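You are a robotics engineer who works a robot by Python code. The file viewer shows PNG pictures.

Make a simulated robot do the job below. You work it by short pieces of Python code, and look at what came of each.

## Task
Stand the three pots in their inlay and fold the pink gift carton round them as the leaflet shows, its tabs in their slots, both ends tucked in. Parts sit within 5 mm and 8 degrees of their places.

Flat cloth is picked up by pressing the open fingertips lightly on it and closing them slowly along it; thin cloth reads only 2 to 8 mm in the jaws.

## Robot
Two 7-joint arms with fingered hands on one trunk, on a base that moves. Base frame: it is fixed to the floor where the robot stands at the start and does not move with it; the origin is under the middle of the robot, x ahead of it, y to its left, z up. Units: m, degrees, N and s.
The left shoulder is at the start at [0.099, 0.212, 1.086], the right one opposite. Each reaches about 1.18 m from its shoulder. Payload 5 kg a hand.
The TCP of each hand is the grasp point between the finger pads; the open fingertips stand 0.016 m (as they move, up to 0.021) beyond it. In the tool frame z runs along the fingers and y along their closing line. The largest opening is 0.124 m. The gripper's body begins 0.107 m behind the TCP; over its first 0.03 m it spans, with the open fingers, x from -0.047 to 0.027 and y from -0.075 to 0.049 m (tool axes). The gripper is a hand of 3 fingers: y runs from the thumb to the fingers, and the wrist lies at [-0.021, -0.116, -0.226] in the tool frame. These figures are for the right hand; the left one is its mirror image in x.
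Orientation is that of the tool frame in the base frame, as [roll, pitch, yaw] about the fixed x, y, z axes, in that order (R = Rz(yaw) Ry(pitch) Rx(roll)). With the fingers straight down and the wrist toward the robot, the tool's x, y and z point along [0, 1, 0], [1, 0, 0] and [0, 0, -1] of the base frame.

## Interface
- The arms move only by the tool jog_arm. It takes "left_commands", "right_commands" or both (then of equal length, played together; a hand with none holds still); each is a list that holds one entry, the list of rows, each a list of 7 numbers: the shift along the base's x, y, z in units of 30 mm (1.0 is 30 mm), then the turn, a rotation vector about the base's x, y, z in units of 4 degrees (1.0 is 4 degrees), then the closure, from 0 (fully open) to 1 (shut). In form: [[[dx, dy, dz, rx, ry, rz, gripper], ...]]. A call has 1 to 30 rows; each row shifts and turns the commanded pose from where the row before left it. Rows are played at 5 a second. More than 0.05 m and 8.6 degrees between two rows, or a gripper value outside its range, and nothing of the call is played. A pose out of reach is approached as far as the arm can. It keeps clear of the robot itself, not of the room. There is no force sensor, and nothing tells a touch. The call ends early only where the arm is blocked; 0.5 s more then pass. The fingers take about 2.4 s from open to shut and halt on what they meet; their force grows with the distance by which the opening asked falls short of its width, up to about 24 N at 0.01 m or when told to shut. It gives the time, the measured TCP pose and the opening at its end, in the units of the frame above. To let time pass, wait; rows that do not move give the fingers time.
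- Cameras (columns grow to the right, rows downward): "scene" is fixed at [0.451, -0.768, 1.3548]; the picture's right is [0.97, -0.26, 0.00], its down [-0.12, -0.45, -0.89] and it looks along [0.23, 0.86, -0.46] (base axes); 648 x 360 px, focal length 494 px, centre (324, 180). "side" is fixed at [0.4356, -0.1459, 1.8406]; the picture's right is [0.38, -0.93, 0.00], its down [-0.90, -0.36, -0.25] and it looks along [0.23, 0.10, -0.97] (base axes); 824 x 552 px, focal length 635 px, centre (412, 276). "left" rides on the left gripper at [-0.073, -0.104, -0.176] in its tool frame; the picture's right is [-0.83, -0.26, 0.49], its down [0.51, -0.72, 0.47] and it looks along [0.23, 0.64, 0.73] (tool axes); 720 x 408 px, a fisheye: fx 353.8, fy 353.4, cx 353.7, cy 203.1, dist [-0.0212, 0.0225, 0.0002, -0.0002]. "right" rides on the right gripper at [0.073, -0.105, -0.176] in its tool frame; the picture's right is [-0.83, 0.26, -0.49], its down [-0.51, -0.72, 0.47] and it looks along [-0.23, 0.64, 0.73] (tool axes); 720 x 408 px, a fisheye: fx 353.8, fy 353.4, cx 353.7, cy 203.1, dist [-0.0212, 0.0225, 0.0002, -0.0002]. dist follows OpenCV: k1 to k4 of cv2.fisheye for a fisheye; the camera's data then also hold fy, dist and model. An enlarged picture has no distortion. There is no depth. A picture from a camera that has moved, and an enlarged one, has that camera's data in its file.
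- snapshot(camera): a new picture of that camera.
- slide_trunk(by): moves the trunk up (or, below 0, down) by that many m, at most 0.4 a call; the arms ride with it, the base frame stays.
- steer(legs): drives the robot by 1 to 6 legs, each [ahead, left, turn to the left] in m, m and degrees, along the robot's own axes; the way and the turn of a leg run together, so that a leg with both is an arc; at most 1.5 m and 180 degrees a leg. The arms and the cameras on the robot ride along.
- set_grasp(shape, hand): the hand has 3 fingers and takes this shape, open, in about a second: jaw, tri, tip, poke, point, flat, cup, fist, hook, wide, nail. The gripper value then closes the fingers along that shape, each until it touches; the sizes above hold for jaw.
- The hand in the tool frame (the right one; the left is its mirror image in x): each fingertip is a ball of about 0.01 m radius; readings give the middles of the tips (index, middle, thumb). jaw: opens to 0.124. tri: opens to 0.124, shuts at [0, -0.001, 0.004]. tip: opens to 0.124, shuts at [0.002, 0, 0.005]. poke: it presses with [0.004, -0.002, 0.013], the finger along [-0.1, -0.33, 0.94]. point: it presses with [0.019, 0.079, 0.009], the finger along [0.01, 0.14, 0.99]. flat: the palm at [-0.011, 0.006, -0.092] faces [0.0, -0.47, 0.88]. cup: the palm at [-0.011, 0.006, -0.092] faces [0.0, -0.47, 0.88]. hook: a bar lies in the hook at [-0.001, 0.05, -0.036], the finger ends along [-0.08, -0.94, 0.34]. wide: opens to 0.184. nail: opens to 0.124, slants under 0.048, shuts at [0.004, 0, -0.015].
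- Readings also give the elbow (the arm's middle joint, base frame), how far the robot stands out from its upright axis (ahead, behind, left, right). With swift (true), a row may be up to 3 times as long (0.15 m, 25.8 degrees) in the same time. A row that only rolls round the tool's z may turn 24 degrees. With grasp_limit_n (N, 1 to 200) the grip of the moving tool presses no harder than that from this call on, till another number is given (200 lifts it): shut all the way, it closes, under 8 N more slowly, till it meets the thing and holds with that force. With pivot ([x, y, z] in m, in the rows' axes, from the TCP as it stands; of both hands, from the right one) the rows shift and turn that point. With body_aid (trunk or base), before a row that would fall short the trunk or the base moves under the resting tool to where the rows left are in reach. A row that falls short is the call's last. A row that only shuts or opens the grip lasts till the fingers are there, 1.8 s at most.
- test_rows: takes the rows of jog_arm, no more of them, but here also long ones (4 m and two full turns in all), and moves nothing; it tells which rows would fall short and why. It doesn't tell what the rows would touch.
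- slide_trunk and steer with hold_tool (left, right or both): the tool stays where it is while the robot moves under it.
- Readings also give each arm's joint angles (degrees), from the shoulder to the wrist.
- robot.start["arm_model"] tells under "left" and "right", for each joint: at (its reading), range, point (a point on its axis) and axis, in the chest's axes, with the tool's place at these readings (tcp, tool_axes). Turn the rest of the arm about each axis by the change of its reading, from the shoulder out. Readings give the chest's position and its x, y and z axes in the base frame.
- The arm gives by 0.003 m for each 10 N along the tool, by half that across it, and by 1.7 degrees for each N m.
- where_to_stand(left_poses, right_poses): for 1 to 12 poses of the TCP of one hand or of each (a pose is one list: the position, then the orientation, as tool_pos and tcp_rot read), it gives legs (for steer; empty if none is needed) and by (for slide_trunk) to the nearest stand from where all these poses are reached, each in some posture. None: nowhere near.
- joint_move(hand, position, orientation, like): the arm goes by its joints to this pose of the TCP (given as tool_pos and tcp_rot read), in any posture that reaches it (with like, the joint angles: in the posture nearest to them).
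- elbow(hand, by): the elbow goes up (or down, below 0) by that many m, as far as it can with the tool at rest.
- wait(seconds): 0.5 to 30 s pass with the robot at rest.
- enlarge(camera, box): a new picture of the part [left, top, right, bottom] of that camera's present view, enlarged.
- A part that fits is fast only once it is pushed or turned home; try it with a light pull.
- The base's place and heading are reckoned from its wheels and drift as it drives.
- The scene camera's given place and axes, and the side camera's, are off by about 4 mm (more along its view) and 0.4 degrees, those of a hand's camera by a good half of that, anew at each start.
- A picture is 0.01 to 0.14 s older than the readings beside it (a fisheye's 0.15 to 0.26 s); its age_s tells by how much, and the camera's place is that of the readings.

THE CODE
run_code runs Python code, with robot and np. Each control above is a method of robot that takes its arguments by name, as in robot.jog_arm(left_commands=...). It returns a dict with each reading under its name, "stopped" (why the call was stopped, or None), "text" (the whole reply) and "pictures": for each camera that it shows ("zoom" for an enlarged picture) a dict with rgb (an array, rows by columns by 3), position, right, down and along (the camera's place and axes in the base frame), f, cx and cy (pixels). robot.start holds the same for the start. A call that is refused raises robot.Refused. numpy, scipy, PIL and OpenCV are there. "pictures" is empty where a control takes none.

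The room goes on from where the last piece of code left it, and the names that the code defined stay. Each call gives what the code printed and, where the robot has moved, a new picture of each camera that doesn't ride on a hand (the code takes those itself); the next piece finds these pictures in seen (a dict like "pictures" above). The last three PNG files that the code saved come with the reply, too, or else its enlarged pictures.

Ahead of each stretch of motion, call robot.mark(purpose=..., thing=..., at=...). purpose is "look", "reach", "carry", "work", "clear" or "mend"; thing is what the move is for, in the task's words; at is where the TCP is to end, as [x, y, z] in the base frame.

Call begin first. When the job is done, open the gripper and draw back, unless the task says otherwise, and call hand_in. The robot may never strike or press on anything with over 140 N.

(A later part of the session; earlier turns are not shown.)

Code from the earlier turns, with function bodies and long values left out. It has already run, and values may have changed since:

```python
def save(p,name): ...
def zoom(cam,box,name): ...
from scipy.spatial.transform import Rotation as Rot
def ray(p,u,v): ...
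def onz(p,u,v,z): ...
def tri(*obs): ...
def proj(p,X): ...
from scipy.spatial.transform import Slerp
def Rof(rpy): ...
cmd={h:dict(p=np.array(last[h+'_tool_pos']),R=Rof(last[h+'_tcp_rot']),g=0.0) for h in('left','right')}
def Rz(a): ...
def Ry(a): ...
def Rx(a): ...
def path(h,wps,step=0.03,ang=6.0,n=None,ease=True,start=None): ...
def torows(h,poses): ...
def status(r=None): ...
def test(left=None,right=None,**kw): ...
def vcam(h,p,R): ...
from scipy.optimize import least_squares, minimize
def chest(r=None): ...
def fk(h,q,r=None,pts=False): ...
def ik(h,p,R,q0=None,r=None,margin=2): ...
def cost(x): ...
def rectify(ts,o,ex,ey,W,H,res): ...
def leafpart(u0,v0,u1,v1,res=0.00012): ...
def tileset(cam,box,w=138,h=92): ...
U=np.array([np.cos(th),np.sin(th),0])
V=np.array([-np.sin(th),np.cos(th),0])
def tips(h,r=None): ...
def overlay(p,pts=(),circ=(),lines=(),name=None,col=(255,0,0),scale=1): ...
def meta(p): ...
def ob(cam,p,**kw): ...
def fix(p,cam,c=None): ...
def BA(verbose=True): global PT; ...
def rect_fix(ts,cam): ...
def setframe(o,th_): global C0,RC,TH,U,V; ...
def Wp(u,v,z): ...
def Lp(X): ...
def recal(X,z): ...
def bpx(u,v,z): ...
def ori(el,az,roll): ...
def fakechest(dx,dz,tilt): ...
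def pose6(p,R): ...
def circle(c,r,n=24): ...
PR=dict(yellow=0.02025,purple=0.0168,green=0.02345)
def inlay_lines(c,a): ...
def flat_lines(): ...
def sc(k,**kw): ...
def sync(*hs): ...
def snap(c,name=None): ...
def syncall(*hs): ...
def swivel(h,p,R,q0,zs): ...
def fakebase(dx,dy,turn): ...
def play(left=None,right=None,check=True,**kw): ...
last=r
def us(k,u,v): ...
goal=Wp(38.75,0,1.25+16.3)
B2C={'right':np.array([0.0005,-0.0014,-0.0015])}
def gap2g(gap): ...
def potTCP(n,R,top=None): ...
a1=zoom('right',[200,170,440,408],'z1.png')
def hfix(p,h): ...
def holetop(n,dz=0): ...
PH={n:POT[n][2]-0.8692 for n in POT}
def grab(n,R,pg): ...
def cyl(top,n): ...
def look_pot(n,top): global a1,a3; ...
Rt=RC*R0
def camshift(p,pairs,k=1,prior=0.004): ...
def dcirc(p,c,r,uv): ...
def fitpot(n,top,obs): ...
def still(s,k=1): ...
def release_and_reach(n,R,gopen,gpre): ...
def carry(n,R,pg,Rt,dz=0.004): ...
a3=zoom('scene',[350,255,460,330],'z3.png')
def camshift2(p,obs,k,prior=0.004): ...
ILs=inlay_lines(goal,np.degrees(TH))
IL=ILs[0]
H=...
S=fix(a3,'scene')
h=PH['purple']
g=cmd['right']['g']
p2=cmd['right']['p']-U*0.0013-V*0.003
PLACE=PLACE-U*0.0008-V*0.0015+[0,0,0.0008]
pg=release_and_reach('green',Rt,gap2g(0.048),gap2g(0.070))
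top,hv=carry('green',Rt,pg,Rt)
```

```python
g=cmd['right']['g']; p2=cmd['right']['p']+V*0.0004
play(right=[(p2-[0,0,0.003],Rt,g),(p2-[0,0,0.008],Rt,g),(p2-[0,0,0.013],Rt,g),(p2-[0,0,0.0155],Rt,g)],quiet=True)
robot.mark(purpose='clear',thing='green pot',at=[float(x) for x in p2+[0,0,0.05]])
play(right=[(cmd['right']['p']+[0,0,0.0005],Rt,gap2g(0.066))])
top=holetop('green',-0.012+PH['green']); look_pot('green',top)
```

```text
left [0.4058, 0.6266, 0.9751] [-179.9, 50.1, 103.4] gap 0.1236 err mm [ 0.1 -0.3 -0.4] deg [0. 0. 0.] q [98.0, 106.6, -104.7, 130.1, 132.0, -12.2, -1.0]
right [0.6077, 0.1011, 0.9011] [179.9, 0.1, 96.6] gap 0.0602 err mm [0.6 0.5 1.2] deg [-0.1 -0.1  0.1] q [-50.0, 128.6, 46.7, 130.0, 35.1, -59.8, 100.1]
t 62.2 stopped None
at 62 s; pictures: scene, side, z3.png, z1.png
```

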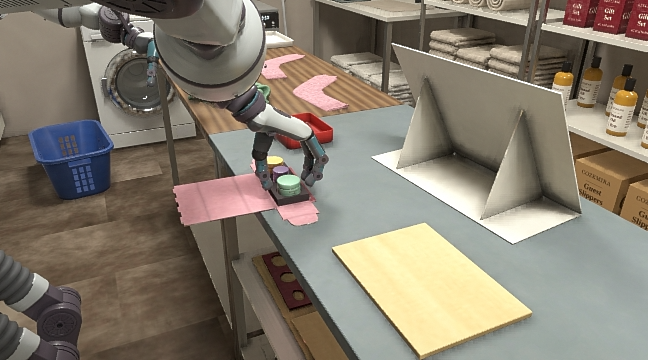

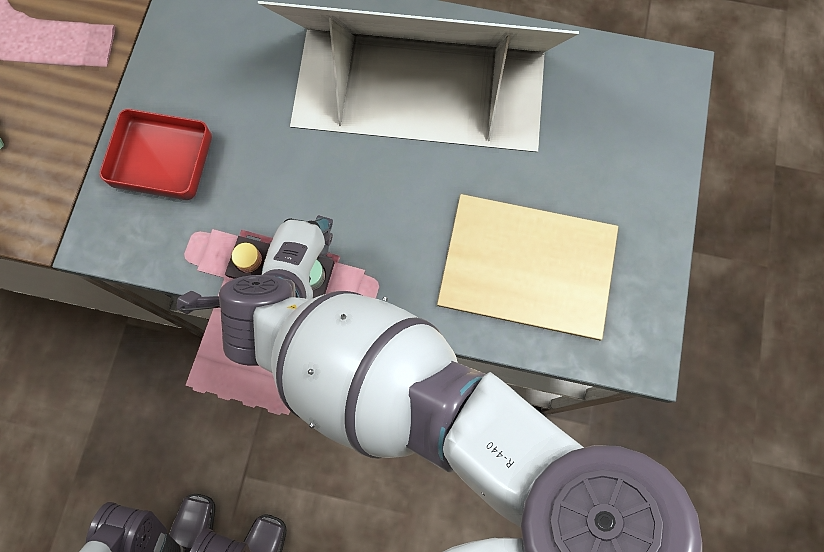

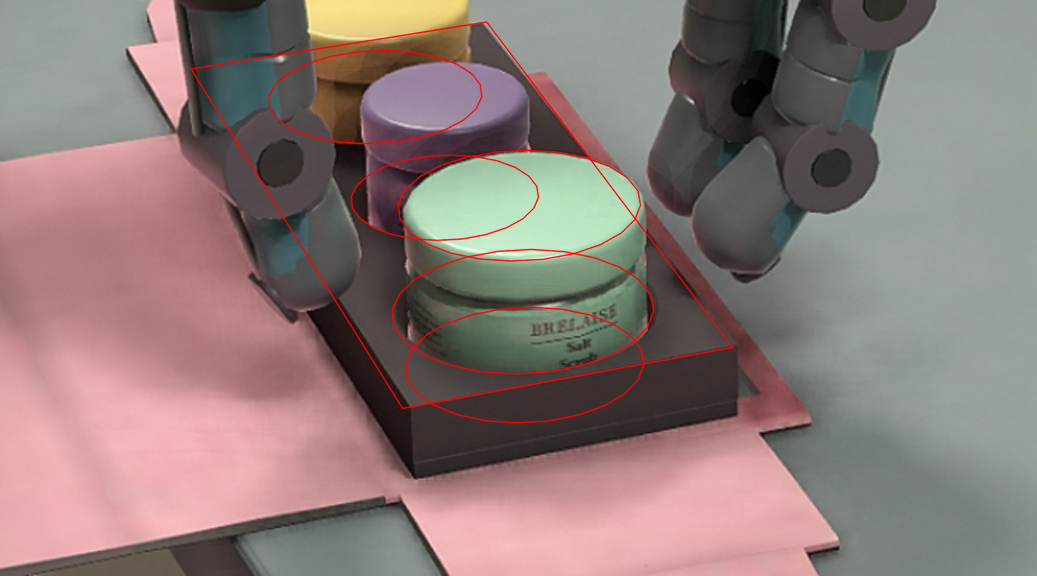

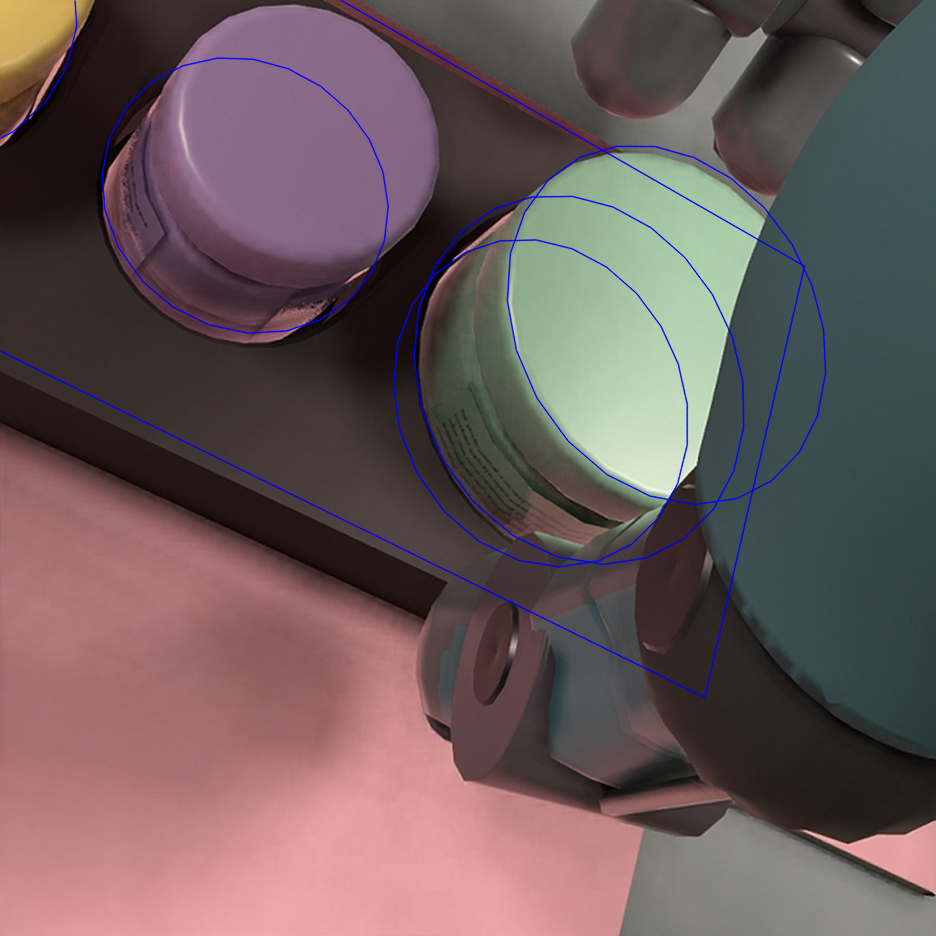

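```python
TIP={'right':np.array([0.019,0.078,0.0]),'left':np.array([-0.019,0.078,0.0])}
def tcp_for(h,tip,R): return np.array(tip)-R.apply(TIP[h])
HANDPTS=np.array([[0,0.08,0.01],[0,-0.07,0.01],[0,0,-0.107],[-0.021,-0.116,-0.226],[0.073,-0.105,-0.176]])
def jpath(h,qa,qb,n=9):
    Pa=fk(h,qa)[0];Pb=fk(h,qb)[0]
    for t in np.linspace(0,1,n):
        q=np.array(qa)*(1-t)+np.array(qb)*t; P,O,J=fk(h,q,pts=True); d=Pb-Pa; s=np.clip((P-Pa)@d/(d@d+1e-9),0,1)
        hp=HANDPTS*([1,1,1] if h=='right' else [-1,1,1]); W_=Lp(P+O.apply(hp)).round()
        print(round(t,2),'tcp',Lp(P).round(),'dev',round(np.linalg.norm(P-Pa-s*d),3),'index',W_[0],'thumb',W_[1],'wrist',W_[3],'elbow',Lp(J[3]).round())
Rpu=ori(5,90,100)
ppre=tcp_for('right',Wp(-150,-150,10),Rpu); qb,e,a=ik('right',ppre,Rpu,[-10,25,10,125,95,-55,15]); print(qb.round(),e,a)
for pa,Ra in[(Wp(39,-50,110),Rt),(Wp(-20,-200,130),Rt),(Wp(-80,-250,130),Rt)]:
    qa,e,a=ik('right',pa,Ra,last['right_joint angles']); print(qa.round(),e,a); jpath('right',qa,qb)
RLm=ori(35,-90,-100); pLpre=tcp_for('left',Wp(15,150,90),RLm)
for q0 in([35,40,-49,135,16,-53,98],[10,40,20,130,70,-50,40],[60,60,-70,135,60,-20,60]):
    ql,e,a=ik('left',pLpre,RLm,q0); print(ql.round(),e,a); jpath('left',last['left_joint angles'],ql,7)
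```

```text
[-18.  21.  29. 120. 114. -65.   7.] 5.168680813186198e-05 2.7547303822465358e-05
[-42. 126.  48. 132.  45. -61.  94.] 2.8827989764017622e-05 2.2698360380211203e-05
0.0 tcp [ 39. -50. 110.] dev 0.0 index [119. -50. 100.] thumb [-31. -50. 100.] wrist [-77. -71. 336.] elbow [-218. -445.  526.]
0.12 tcp [  18. -153.  101.] dev 0.089 index [  95. -164.   82.] thumb [ -52. -142.   99.] wrist [ -74. -163.  338.] elbow [-306. -506.  497.]
0.25 tcp [ -25. -227.   84.] dev 0.145 index [  48. -245.   55.] thumb [ -93. -210.   91.] wrist [ -91. -249.  329.] elbow [-399. -543.  452.]
0.38 tcp [ -79. -271.   60.] dev 0.167 index [ -10. -289.   22.] thumb [-144. -249.   77.] wrist [-125. -325.  305.] elbow [-492. -556.  396.]
0.5 tcp [-132. -283.   36.] dev 0.159 index [ -66. -297.   -9.] thumb [-195. -263.   60.] wrist [-170. -383.  267.] elbow [-578. -543.  330.]
0.62 tcp [-177. -270.   15.] dev 0.131 index [-111. -275.  -32.] thumb [-239. -253.   42.] wrist [-221. -419.  217.] elbow [-654. -504.  260.]
0.75 tcp [-208. -238.    1.] dev 0.091 index [-139. -235.  -41.] thumb [-273. -226.   28.] wrist [-271. -431.  156.] elbow [-713. -443.  189.]
0.88 tcp [-226. -196.   -3.] dev 0.046 index [-152. -187.  -33.] thumb [-293. -187.   18.] wrist [-315. -416.   90.] elbow [-754. -363.  124.]
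1.0 tcp [-230. -150.    5.] dev 0.0 index [-151. -142.  -10.] thumb [-299. -139.   16.] wrist [-348. -376.   24.] elbow [-775. -266.   70.]
[-39.  96.  50. 137.  50. -60.  65.] 0.00014280068457931503 7.615343750817825e-05
0.0 tcp [ -20. -200.  130.] dev 0.0 index [  60. -200.  120.] thumb [ -90. -200.  120.] wrist [-136. -221.  356.] elbow [-423. -549.  438.]
0.12 tcp [ -57. -249.  104.] dev 0.057 index [  21. -256.   85.] thumb [-128. -242.  102.] wrist [-150. -280.  339.] elbow [-491. -556.  400.]
0.25 tcp [ -99. -278.   76.] dev 0.095 index [ -24. -287.   49.] thumb [-168. -265.   82.] wrist [-173. -332.  314.] elbow [-556. -550.  356.]
0.38 tcp [-140. -286.   50.] dev 0.113 index [ -67. -295.   16.] thumb [-208. -271.   63.] wrist [-202. -375.  281.] elbow [-616. -530.  308.]
0.5 tcp [-175. -277.   27.] dev 0.112 index [-104. -282.  -10.] thumb [-242. -262.   45.] wrist [-235. -405.  239.] elbow [-668. -498.  257.]
0.62 tcp [-202. -254.   10.] dev 0.097 index [-131. -254.  -27.] thumb [-269. -241.   30.] wrist [-269. -422.  190.] elbow [-710. -455.  206.]
0.75 tcp [-220. -222.    0.] dev 0.07 index [-147. -217.  -33.] thumb [-287. -211.   20.] wrist [-301. -423.  136.] elbow [-743. -400.  156.]
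0.88 tcp [-229. -187.   -1.] dev 0.036 index [-153. -178.  -27.] thumb [-297. -177.   16.] wrist [-328. -407.   80.] elbow [-764. -337.  110.]
1.0 tcp [-230. -150.    5.] dev 0.0 index [-151. -142.  -10.] thumb [-299. -139.   16.] wrist [-348. -376.   24.] elbow [-775. -266.   70.]
[-47.  82.  61. 142.  52. -61.  53.] 0.00019387374940844655 9.995431295371485e-05
0.0 tcp [ -80. -250.  130.] dev 0.0 index [   0. -250.  120.] thumb [-150. -250.  120.] wrist [-196. -271.  356.] elbow [-534. -555.  391.]
0.12 tcp [-116. -285.  103.] dev 0.051 index [ -37. -291.   85.] thumb [-186. -278.  100.] wrist [-211. -319.  337.] elbow [-591. -546.  362.]
0.25 tcp [-152. -302.   76.] dev 0.087 index [ -76. -310.   50.] thumb [-222. -290.   80.] wrist [-231. -361.  311.] elbow [-641. -528.  327.]
0.38 tcp [-185. -302.   50.] dev 0.106 index [-111. -310.   19.] thumb [-253. -287.   61.] wrist [-256. -395.  277.] elbow [-686. -502.  287.]
0.5 tcp [-211. -287.   28.] dev 0.108 index [-138. -292.   -6.] thumb [-279. -272.   43.] wrist [-282. -418.  235.] elbow [-722. -467.  243.]
0.62 tcp [-229. -261.   12.] dev 0.096 index [-156. -261.  -22.] thumb [-296. -246.   29.] wrist [-306. -428.  187.] elbow [-749. -426.  198.]
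0.75 tcp [-237. -227.    2.] dev 0.072 index [-163. -223.  -29.] thumb [-305. -214.   19.] wrist [-327. -425.  134.] elbow [-767. -378.  153.]
0.88 tcp [-237. -189.   -0.] dev 0.039 index [-161. -182.  -24.] thumb [-306. -178.   15.] wrist [-342. -408.   79.] elbow [-776. -325.  110.]
1.0 tcp [-230. -150.    5.] dev 0.0 index [-151. -142.  -10.] thumb [-299. -139.   16.] wrist [-348. -376.   24.] elbow [-775. -266.   70.]
[ 39.  53. -42. 140.  30. -50.  98.] 4.281097247272753e-05 3.206762297104008e-05
0.0 tcp [-104.  499.  114.] dev 0.0 index [-24. 501. 108.] thumb [-173.  482.  108.] wrist [-242.  670.  243.] elbow [-612.  815.  438.]
0.17 tcp [-115.  419.   96.] dev 0.023 index [-38. 403.  81.] thumb [-186.  418.   96.] wrist [-199.  609.  243.] elbow [-537.  825.  430.]
0.33 tcp [-129.  348.   74.] dev 0.051 index [-56. 322.  52.] thumb [-199.  358.   79.] wrist [-171.  541.  234.] elbow [-470.  824.  397.]
0.5 tcp [-136.  283.   56.] dev 0.069 index [-65. 253.  31.] thumb [-204.  298.   64.] wrist [-160.  474.  224.] elbow [-419.  812.  344.]
0.67 tcp [-128.  224.   50.] dev 0.069 index [-56. 196.  26.] thumb [-198.  236.   58.] wrist [-161.  414.  217.] elbow [-389.  789.  278.]
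0.83 tcp [-104.  176.   60.] dev 0.046 index [-28. 158.  40.] thumb [-175.  178.   65.] wrist [-170.  368.  214.] elbow [-382.  756.  205.]
1.0 tcp [-65. 153.  86.] dev 0.0 index [ 14. 153.  69.] thumb [-134.  138.   90.] wrist [-183.  338.  215.] elbow [-400.  715.  133.]
[ 18.  19. -11. 140.  38. -73.  60.] 0.0001264754866111235 0.00010245012778304468
0.0 tcp [-104.  499.  114.] dev 0.0 index [-24. 501. 108.] thumb [-173.  482.  108.] wrist [-242.  670.  243.] elbow [-612.  815.  438.]
0.17 tcp [-119.  371.   97.] dev 0.03 index [-45. 342.  86.] thumb [-188.  384.   94.] wrist [-171.  573.  244.] elbow [-493.  826.  411.]
0.33 tcp [-147.  262.   81.] dev 0.07 index [-85. 212.  68.] thumb [-209.  295.   80.] wrist [-138.  466.  234.] elbow [-401.  807.  336.]
0.5 tcp [-162.  171.   81.] dev 0.095 index [-106.  114.   71.] thumb [-220.  212.   76.] wrist [-134.  375.  231.] elbow [-354.  760.  230.]
0.67 tcp [-150.  108.   97.] dev 0.096 index [-89.  55.  93.] thumb [-210.  143.   88.] wrist [-145.  321.  236.] elbow [-361.  689.  118.]
0.83 tcp [-108.   95.  111.] dev 0.076 index [-35.  61. 107.] thumb [-177.  111.  102.] wrist [-159.  311.  236.] elbow [-418.  600.   23.]
1.0 tcp [-65. 153.  86.] dev 0.0 index [ 14. 153.  69.] thumb [-134.  138.   90.] wrist [-183.  338.  215.] elbow [-512.  499.  -35.]
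[ 44.  56. -48. 140.  28. -48. 103.] 0.0001044007702068545 0.0001449753758536266
0.0 tcp [-104.  499.  114.] dev 0.0 index [-24. 501. 108.] thumb [-173.  482.  108.] wrist [-242.  670.  243.] elbow [-612.  815.  438.]
0.17 tcp [-115.  423.   96.] dev 0.023 index [-37. 409.  81.] thumb [-186.  421.   96.] wrist [-201.  612.  242.] elbow [-541.  825.  430.]
0.33 tcp [-128.  355.   73.] dev 0.049 index [-54. 332.  51.] thumb [-198.  364.   79.] wrist [-175.  548.  234.] elbow [-477.  825.  401.]
0.5 tcp [-133.  294.   55.] dev 0.067 index [-61. 267.  29.] thumb [-202.  306.   64.] wrist [-163.  482.  224.] elbow [-425.  814.  354.]
0.67 tcp [-125.  236.   47.] dev 0.068 index [-52. 211.  22.] thumb [-194.  245.   56.] wrist [-163.  423.  217.] elbow [-391.  794.  293.]
0.83 tcp [-102.  185.   57.] dev 0.046 index [-26. 169.  36.] thumb [-172.  185.   63.] wrist [-171.  374.  214.] elbow [-377.  765.  226.]
1.0 tcp [-65. 153.  86.] dev 0.0 index [ 14. 153.  69.] thumb [-134.  138.   90.] wrist [-183.  338.  215.] elbow [-385.  728.  156.]
at 62 s; pictures: none, as the robot has not moved
```

```python
p=cmd['right']['p'].copy(); g=cmd['right']['g']
Rm=Slerp([0,1],Rot.concatenate([Rt,Rpu]))
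ppre=tcp_for('right',Wp(-150,-135,-14),Rpu)
sr=path('right',[(p+[0,0,0.035],Rt,g),(Wp(10,-130,105),Rm(0.05),g),(Wp(-90,-230,85),Rm(0.3),g),(Wp(-195,-225,25),Rm(0.7),g),(ppre,Rpu,g)],step=0.033)
pLpre=tcp_for('left',Wp(12,140,75),RLm)
sl=path('left',[(pLpre,RLm,0.45)],n=len(sr))
print(len(sr)); r=test(left=sl,right=sr); print({k:v for k,v in r.items() if k not in('pictures','text')})
```

```text
20
every row is in reach
left fingertips at the last pose, as now bent (base frame): [[0.553, 0.285, 0.927], [0.548, 0.298, 0.906], [0.412, 0.262, 0.941]]
right fingertips at the last pose, as now bent (base frame): [[0.392, -0.007, 0.845], [0.39, -0.01, 0.821], [0.311, -0.017, 0.85]]
{'stopped': None, 'every row is in reach': '', 'left fingertips at the last pose, as now bent (base frame)': [[0.553, 0.285, 0.927], [0.548, 0.298, 0.906], [0.412, 0.262, 0.941]], 'right fingertips at the last pose, as now bent (base frame)': [[0.392, -0.007, 0.845], [0.39, -0.01, 0.821], [0.311, -0.017, 0.85]]}
at 62 s; pictures: scene, side
```

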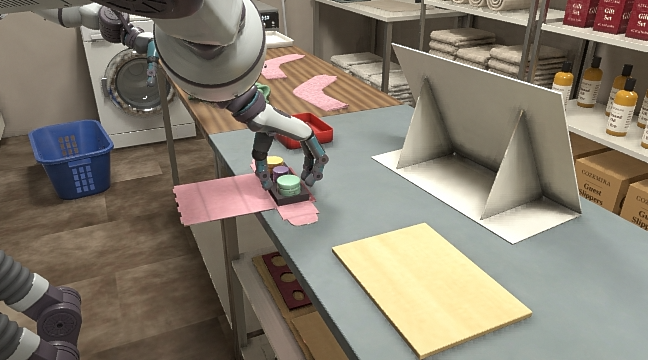

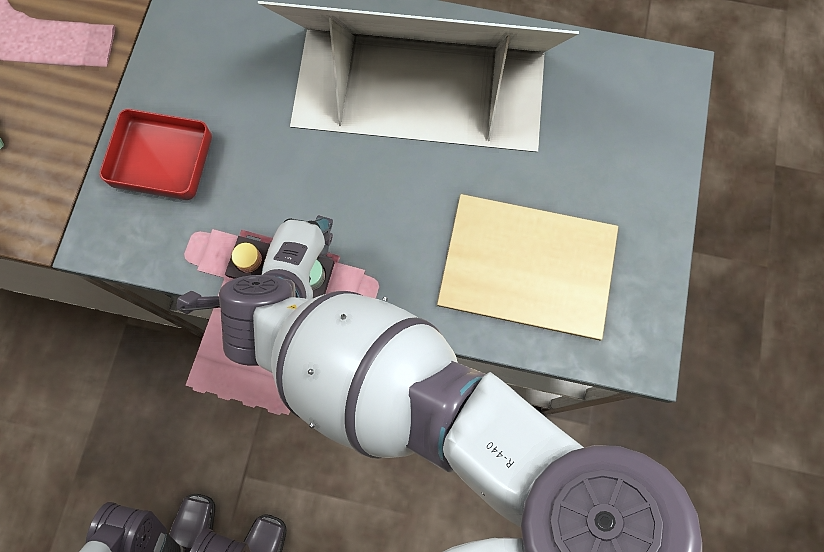

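```python
robot.mark(purpose='reach',thing='carton wrap',at=[float(x) for x in ppre])
play(left=sl,right=sr)
r=robot.set_grasp(shape='point',hand='left'); r=robot.set_grasp(shape='point',hand='right'); last=r; print(r['text'])
cmd['left']['g']=0; cmd['right']['g']=0
pr=snap('right','right.png'); pl2=snap('left','left.png')
```

```text
left [0.4825, 0.2772, 0.9334] [-166.8, 53.7, 113.2] gap 0.0683 err mm [ 1.  -0.7  0.9] deg [ 0.2 -0.4  0.2] q [-50.5, 138.5, 30.2, 138.9, 157.6, 46.3, 9.8]
right [0.3523, -0.017, 0.8442] [-116.3, -78.9, 32.3] gap 0.0605 err mm [0.2 0.  1.6] deg [ 0.1 -0.  -0.1] q [-24.8, 34.5, 18.3, 118.7, 126.9, -48.9, -5.3]
t 68.2 stopped None
t: 71.4
left_tool_pos: [0.4825, 0.2772, 0.9334]
left_tcp_rot: [-166.8, 53.6, 113.1]
left_finger_gap: 0.0001
left_shape: point
left_fingertips: [[-0.0195, 0.078, 0.0], [0.0137, -0.0087, -0.069], [-0.0233, 0.0374, -0.0334]]
left_joint angles: [-50.5, 138.5, 30.2, 138.9, 157.6, 46.3, 9.8]
left_elbow: [0.3473, 0.7729, 1.3587]
right_tool_pos: [0.3523, -0.0171, 0.8441]
right_tcp_rot: [-116.8, -78.9, 32.7]
right_finger_gap: 0.0001
right_shape: point
right_fingertips: [[0.0189, 0.0849, -0.003], [-0.0139, -0.0088, -0.0663], [0.0243, 0.0522, -0.0285]]
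right_joint angles: [-24.8, 34.6, 18.3, 118.7, 126.9, -48.9, -5.3]
right_elbow: [-0.1589, -0.3009, 0.9991]
trunk travel left (down, up): [-0.475, 0.088]
robot x, y, heading: [-0.0126, 0.2126, 7.0]
stands out: [0.591, 0.287, 0.607, 0.58]
chest position: [0.0282, 0.218, 1.2931]
chest axes: [[0.9145, 0.1079, -0.3899], [-0.1172, 0.9931, 0.0], [0.3872, 0.0457, 0.9209]]
at 71 s; pictures: scene, side, right.png, left.png
```

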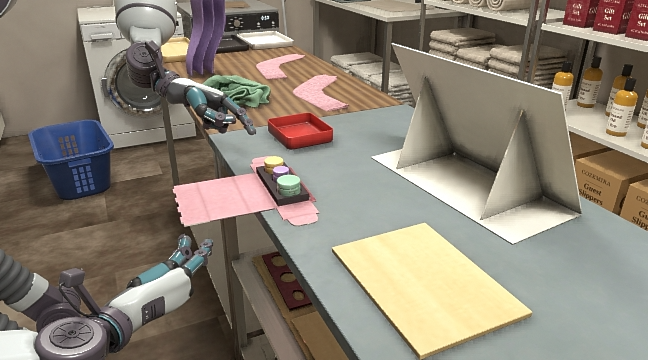

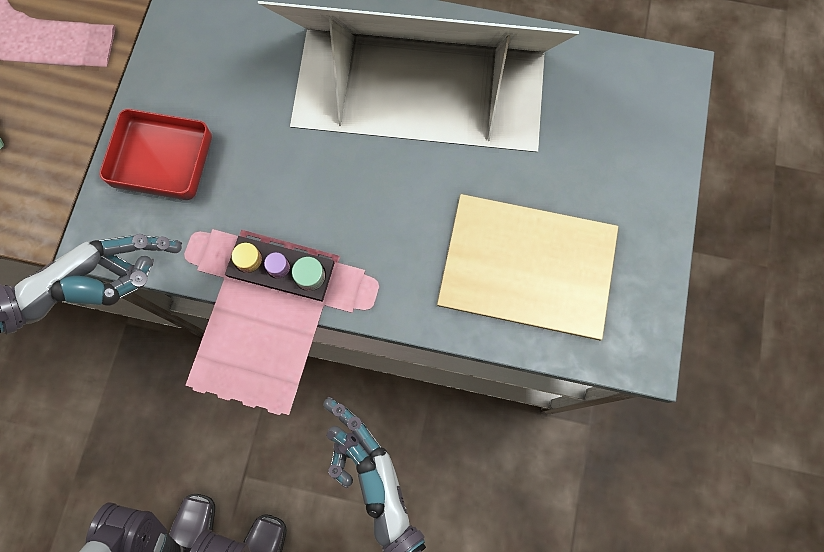

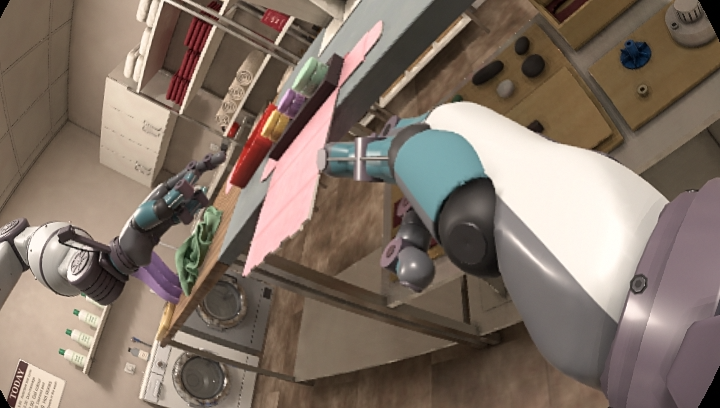

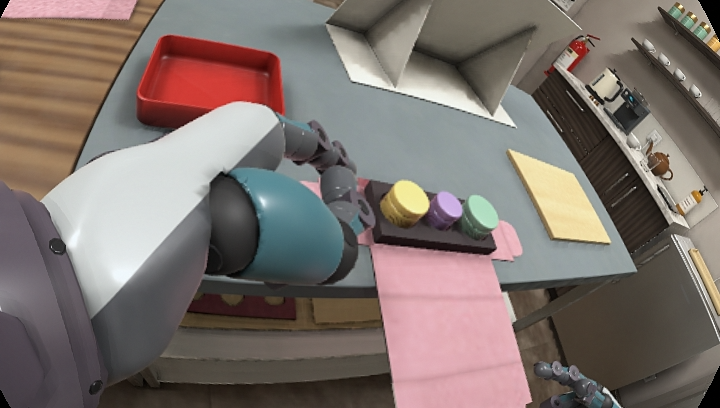

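```python
print(Lp(tips('left')),Lp(tips('right')))
a2=zoom('side',[60,200,260,330],'z2.png'); overlay(fix(a2,'side'),lines=inlay_lines(goal,np.degrees(TH))+flat_lines(),circ=[(t,0.01) for t in tips('left')],name='z2.png',scale=1.5)
a1=zoom('side',[290,380,440,500],'z1.png'); overlay(fix(a1,'side'),circ=[(t,0.01) for t in tips('right')],name='z1.png',scale=1.2)
a3=zoom('scene',[150,70,330,270],'z3.png'); overlay(fix(a3,'scene'),circ=[(t,0.01) for t in np.r_[tips('left'),tips('right')]],name='z3.png',scale=2.5)
```

```text
[[ 12.9877 138.9625  76.7471]
 [-78.4248 205.3279 101.6372]
 [-26.5457 159.926  104.6038]] [[-143.019  -138.4527  -13.4613]
 [-241.167  -202.6184  -24.0514]
 [-174.3713 -162.8103   -0.3296]]
at 71 s; pictures: z2.png, z1.png, z3.png
```

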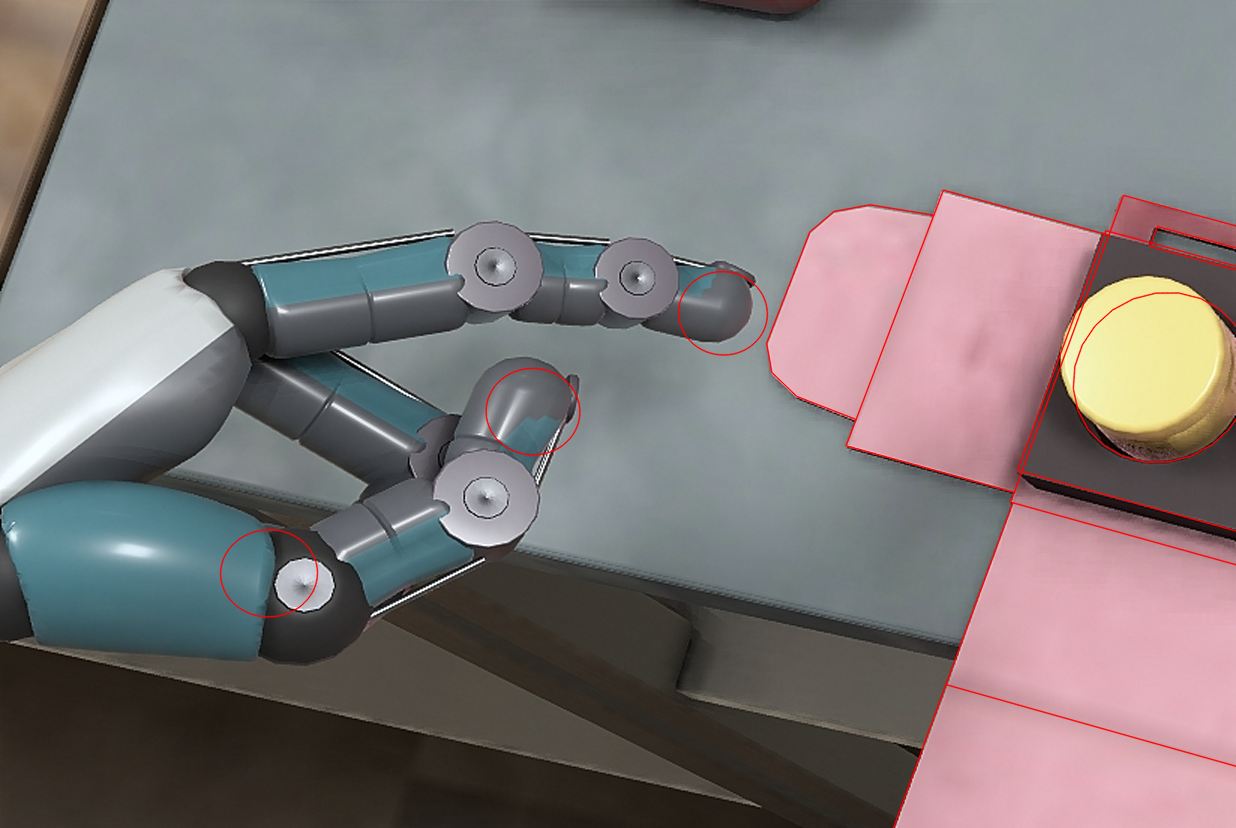

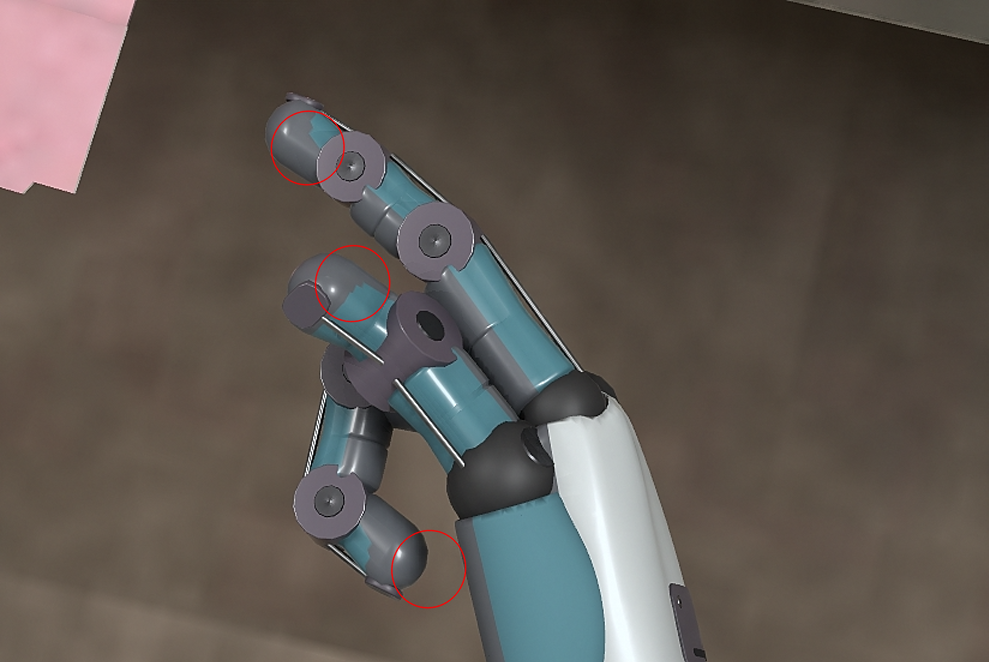

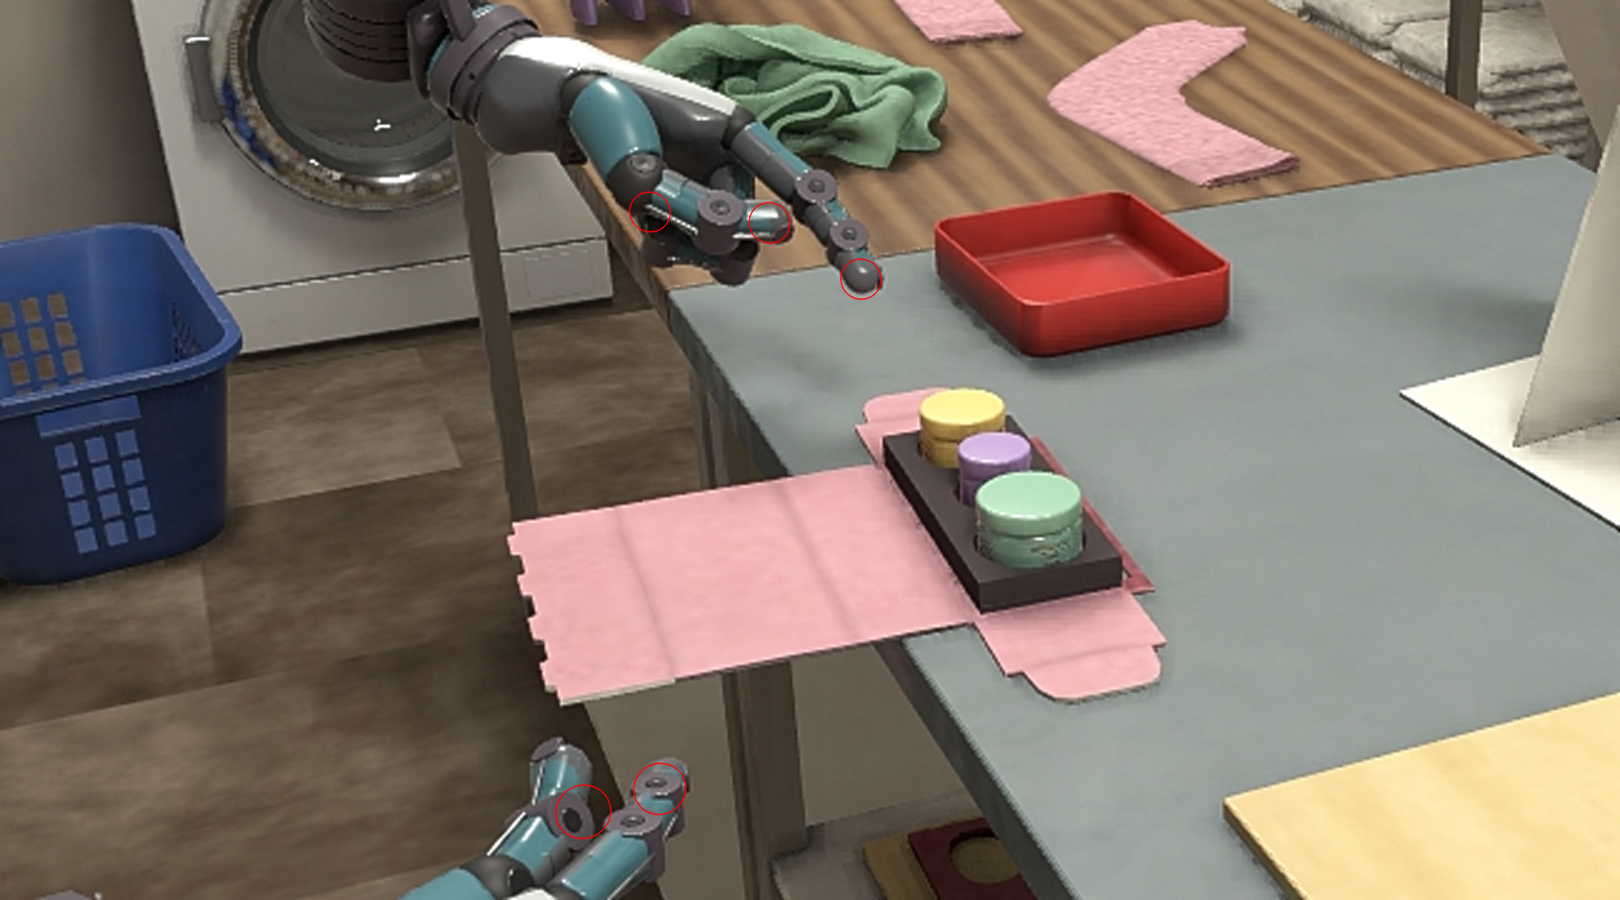

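```python
X,e=tri((fix(a2,'side'),*us(1.5,718,304)),(fix(a3,'scene'),*us(2.5,861,274))); print(Lp(X),e)
B2C['left']=cmd['left']['p']+cmd['left']['R'].apply(TIP['left'])-X; print(Lp(C0+B2C['left']))
B2C['right']=np.array([-0.001,-0.001,-0.0015])
def tcp_for(h,tip,R): return np.array(tip)-R.apply(TIP[h])+B2C[h]
RLm=ori(35,-103,-100)
sl=path('left',[(tcp_for('left',Wp(11,80,42),RLm),RLm,0),(tcp_for('left',Wp(10.5,72,27.5),RLm),RLm,0)],step=0.016)
Rp0=ori(4,105,92)
sr=path('right',[(tcp_for('right',Wp(-120,-100,-20),Rp0),Rp0,0),(tcp_for('right',Wp(-115,-68,-15),Rp0),Rp0,0)],n=len(sl))
robot.mark(purpose='reach',thing='carton wrap',at=[float(x) for x in sr[-1][0]])
play(left=still(sl),right=still(sr))
print(last['left_fingertips'],last['right_fingertips']); print(Lp(tips('left')),Lp(tips('right')))
a2=zoom('side',[150,200,380,420],'z2.png'); overlay(fix(a2,'side'),lines=flat_lines(),circ=[(t,0.009) for t in np.r_[tips('left'),tips('right')]],name='z2.png',scale=1.8)
a3=zoom('scene',[165,125,335,245],'z3.png'); overlay(fix(a3,'scene'),circ=[(t,0.009) for t in np.r_[tips('left'),tips('right')]],name='z3.png',scale=2.2)
```

```text
[ 13.9589 139.9083  78.8933] [0.4, 0.4]
[-1.9589  0.0917 -3.8933]
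left [0.4861, 0.2289, 0.8815] [-166.9, 54.0, 100.4] gap 0.0001 err mm [-0.3  0.7  0.3] deg [-0.1 -0.5  0.5] q [-58.2, 143.0, 35.0, 129.5, 148.7, 35.2, 10.8]
right [0.3849, 0.0328, 0.8306] [-155.9, -85.6, 87.2] gap 0.0001 err mm [-0.2  0.6  1.5] deg [ 0.1 -0.2 -0.1] q [-8.5, 37.1, 7.0, 110.1, 127.2, -60.5, -11.4]
t 73.5 stopped None
[[-0.0197, 0.0783, -0.0005], [0.0137, -0.0087, -0.069], [-0.0233, 0.0374, -0.0334]] [[0.0192, 0.0782, 0.0001], [-0.013, -0.0089, -0.069], [0.0229, 0.0371, -0.0325]]
[[  8.8497  73.4102  25.5138]
 [-66.2822 158.0642  49.2985]
 [-25.5802 102.4469  52.71  ]] [[-116.0483  -68.2368  -14.4921]
 [-182.9699 -159.437   -39.0294]
 [-147.3939 -109.835    -7.2324]]
at 74 s; pictures: scene, side, z2.png, z3.png
```

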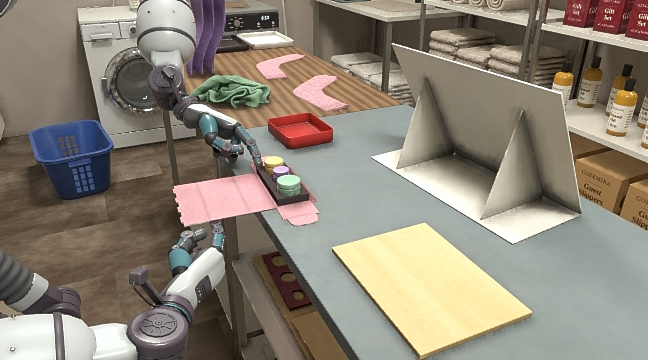

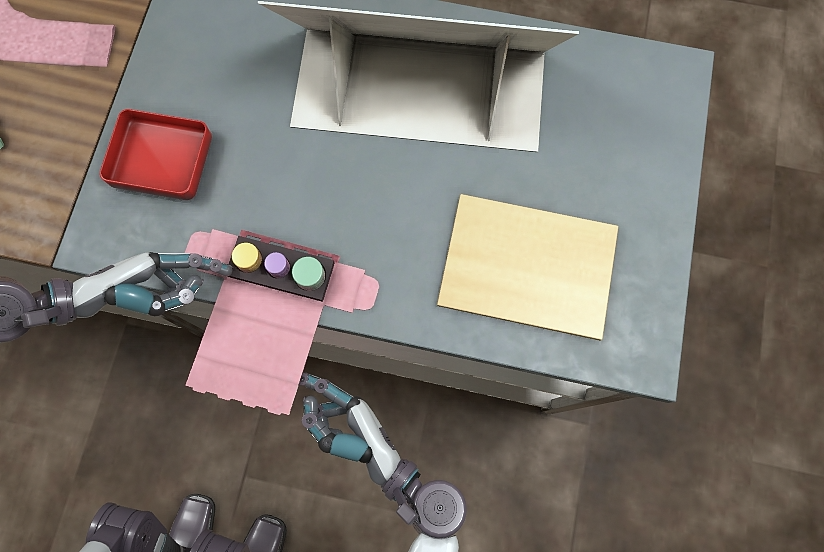

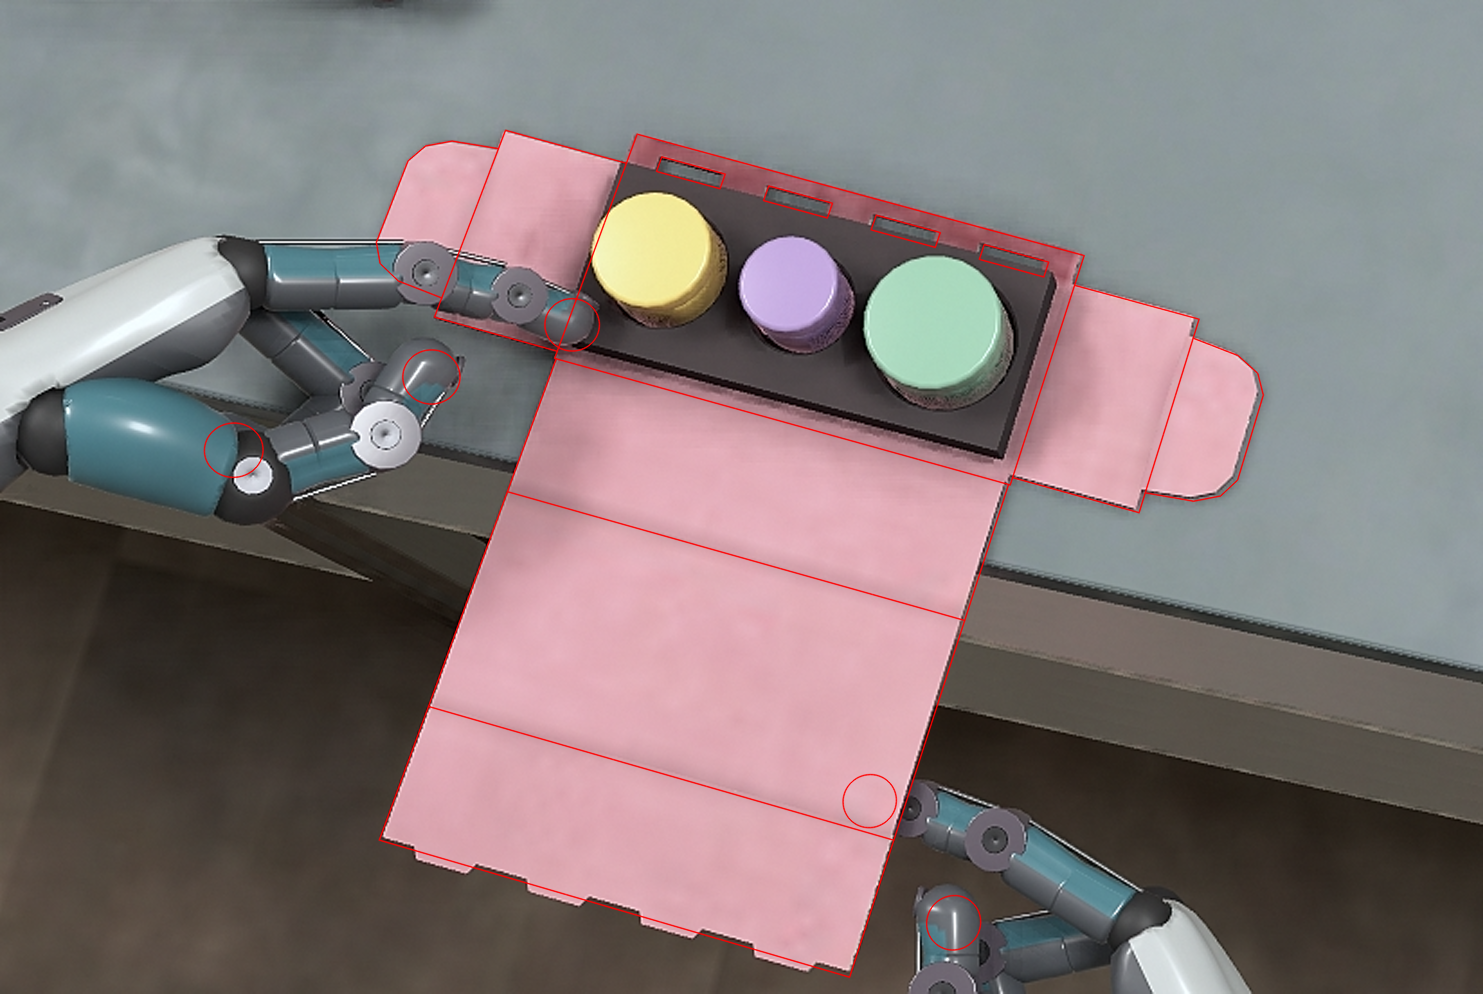

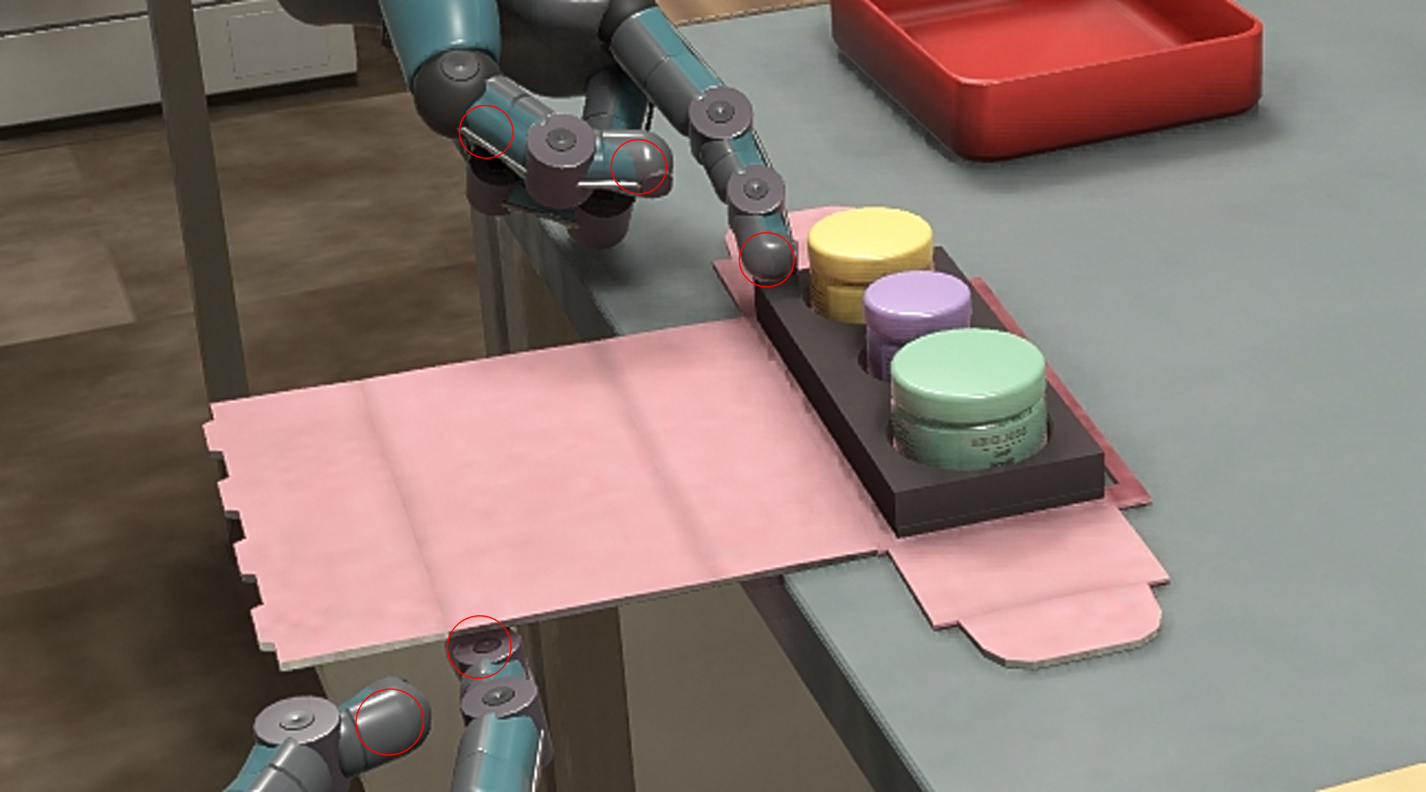

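```python
X,e=tri((fix(a2,'side'),*us(1.8,568,320)),(fix(a3,'scene'),*us(2.2,769,257))); print(Lp(X),e)
print(Lp(tri((fix(a2,'side'),*us(1.8,383,837)),(fix(a3,'scene'),*us(2.2,211,405)))[0]),Lp(tri((fix(a2,'side'),*us(1.8,849,970)),(fix(a3,'scene'),*us(2.2,280,664)))[0]))
B2C['left']=cmd['left']['p']+cmd['left']['R'].apply(TIP['left'])-X; print(Lp(C0+B2C['left']))
LA,LB,LC=49.5,77.5,46.8
def chain(t1,t2,t3):
    "crease points in (u,z); angles folded from flat"
    a=np.radians(180-t1);b=np.radians(180-t1-t2);c=np.radians(180-t1-t2-t3); d=lambda x:np.array([np.cos(x),np.sin(x)])
    P2=LA*d(a);P3=P2+LB*d(b); return np.zeros(2),P2,P3,P3+LC*d(c),P3+(LC+4)*d(c)
def wrap_lines(t1,t2,t3):
    P=chain(t1,t2,t3); L=[[Wp(p[0],s*83.4,p[1]) for p in P[:4]] for s in(1,-1)]
    return L+[[Wp(p[0],83.4,p[1]),Wp(p[0],-83.4,p[1])] for p in P[1:4]]
def push_pt(t1,t2,s=65,off=10.3):
    P=chain(t1,t2,0); b=np.radians(180-t1-t2); return P[1]+s*np.array([np.cos(b),np.sin(b)])+off*np.array([-np.sin(b),np.cos(b)])
def Rpush(a): return ori(4+26*np.clip((a-60)/120,0,1),105-5*a/180,92+10*a/180)
def fold_rows(angles,v=-68):
    out=[]
    for t1,t2 in angles:
        q=push_pt(t1,t2); R=Rpush(t1+t2); out.append((tcp_for('right',Wp(q[0],v,q[1]),R),R,0))
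    return out
full=fold_rows([(a,0) for a in np.arange(0,91,10)]+[(90,a) for a in np.arange(10,96,12)])
test(right=full)
robot.mark(purpose='work',thing='carton wrap',at=[float(x) for x in full[-1][0]])
pLm=tcp_for('left',Wp(10.3,72,23.8),RLm)
play(left=[(pLm,RLm,0)]*2,quiet=True)
play(right=still(fold_rows([(a,0) for a in(0,4,10,17,24,31,38,43,45)])))
print(last['left_fingertips'],last['right_fingertips'])
def look_wrap(t,box=[175,85,335,235],sbox=[170,200,390,400]):
    global a2,a3
    a2=zoom('side',sbox,'z2.png'); overlay(fix(a2,'side'),lines=flat_lines()[:1]+wrap_lines(*t),name='z2.png',scale=1.8)
    a3=zoom('scene',box,'z3.png'); overlay(fix(a3,'scene'),lines=flat_lines()[:1]+wrap_lines(*t),name='z3.png',scale=2.2)
look_wrap((45,0,0))
```

```text
[10.1251 75.2435 25.3157] [0.1, 0.1]
[-172.5656   82.5354    0.7599] [-172.0004  -82.5724    0.9276]
[-1.584  -3.1518 -1.709 ]
every row is in reach
right fingertips at the last pose, as now bent (base frame): [[0.638, 0.082, 0.916], [0.568, -0.008, 0.938], [0.606, 0.05, 0.943]]
left [0.4878, 0.2256, 0.8833] [-168.4, 54.2, 99.1] gap 0.1191 err mm [0.8 0.6 3.7] deg [-0.2 -1.4  0.4] q [-58.8, 143.4, 35.4, 129.3, 148.2, 36.1, 10.6]
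right [0.4079, 0.0357, 0.9225] [-130.3, -83.7, 60.4] gap 0.0001 err mm [-2.4 -1.1  1.3] deg [-0.2  0.3 -0. ] q [-9.9, 43.4, 11.4, 120.0, 127.3, -53.6, 1.8]
t 76.6 stopped None
[[-0.0191, 0.0783, -0.0009], [0.0137, -0.0087, -0.069], [-0.0233, 0.0374, -0.0334]] [[0.0192, 0.0772, -0.0004], [-0.013, -0.0089, -0.069], [0.0229, 0.0371, -0.0325]]
at 77 s; pictures: scene, side, z2.png, z3.png
```

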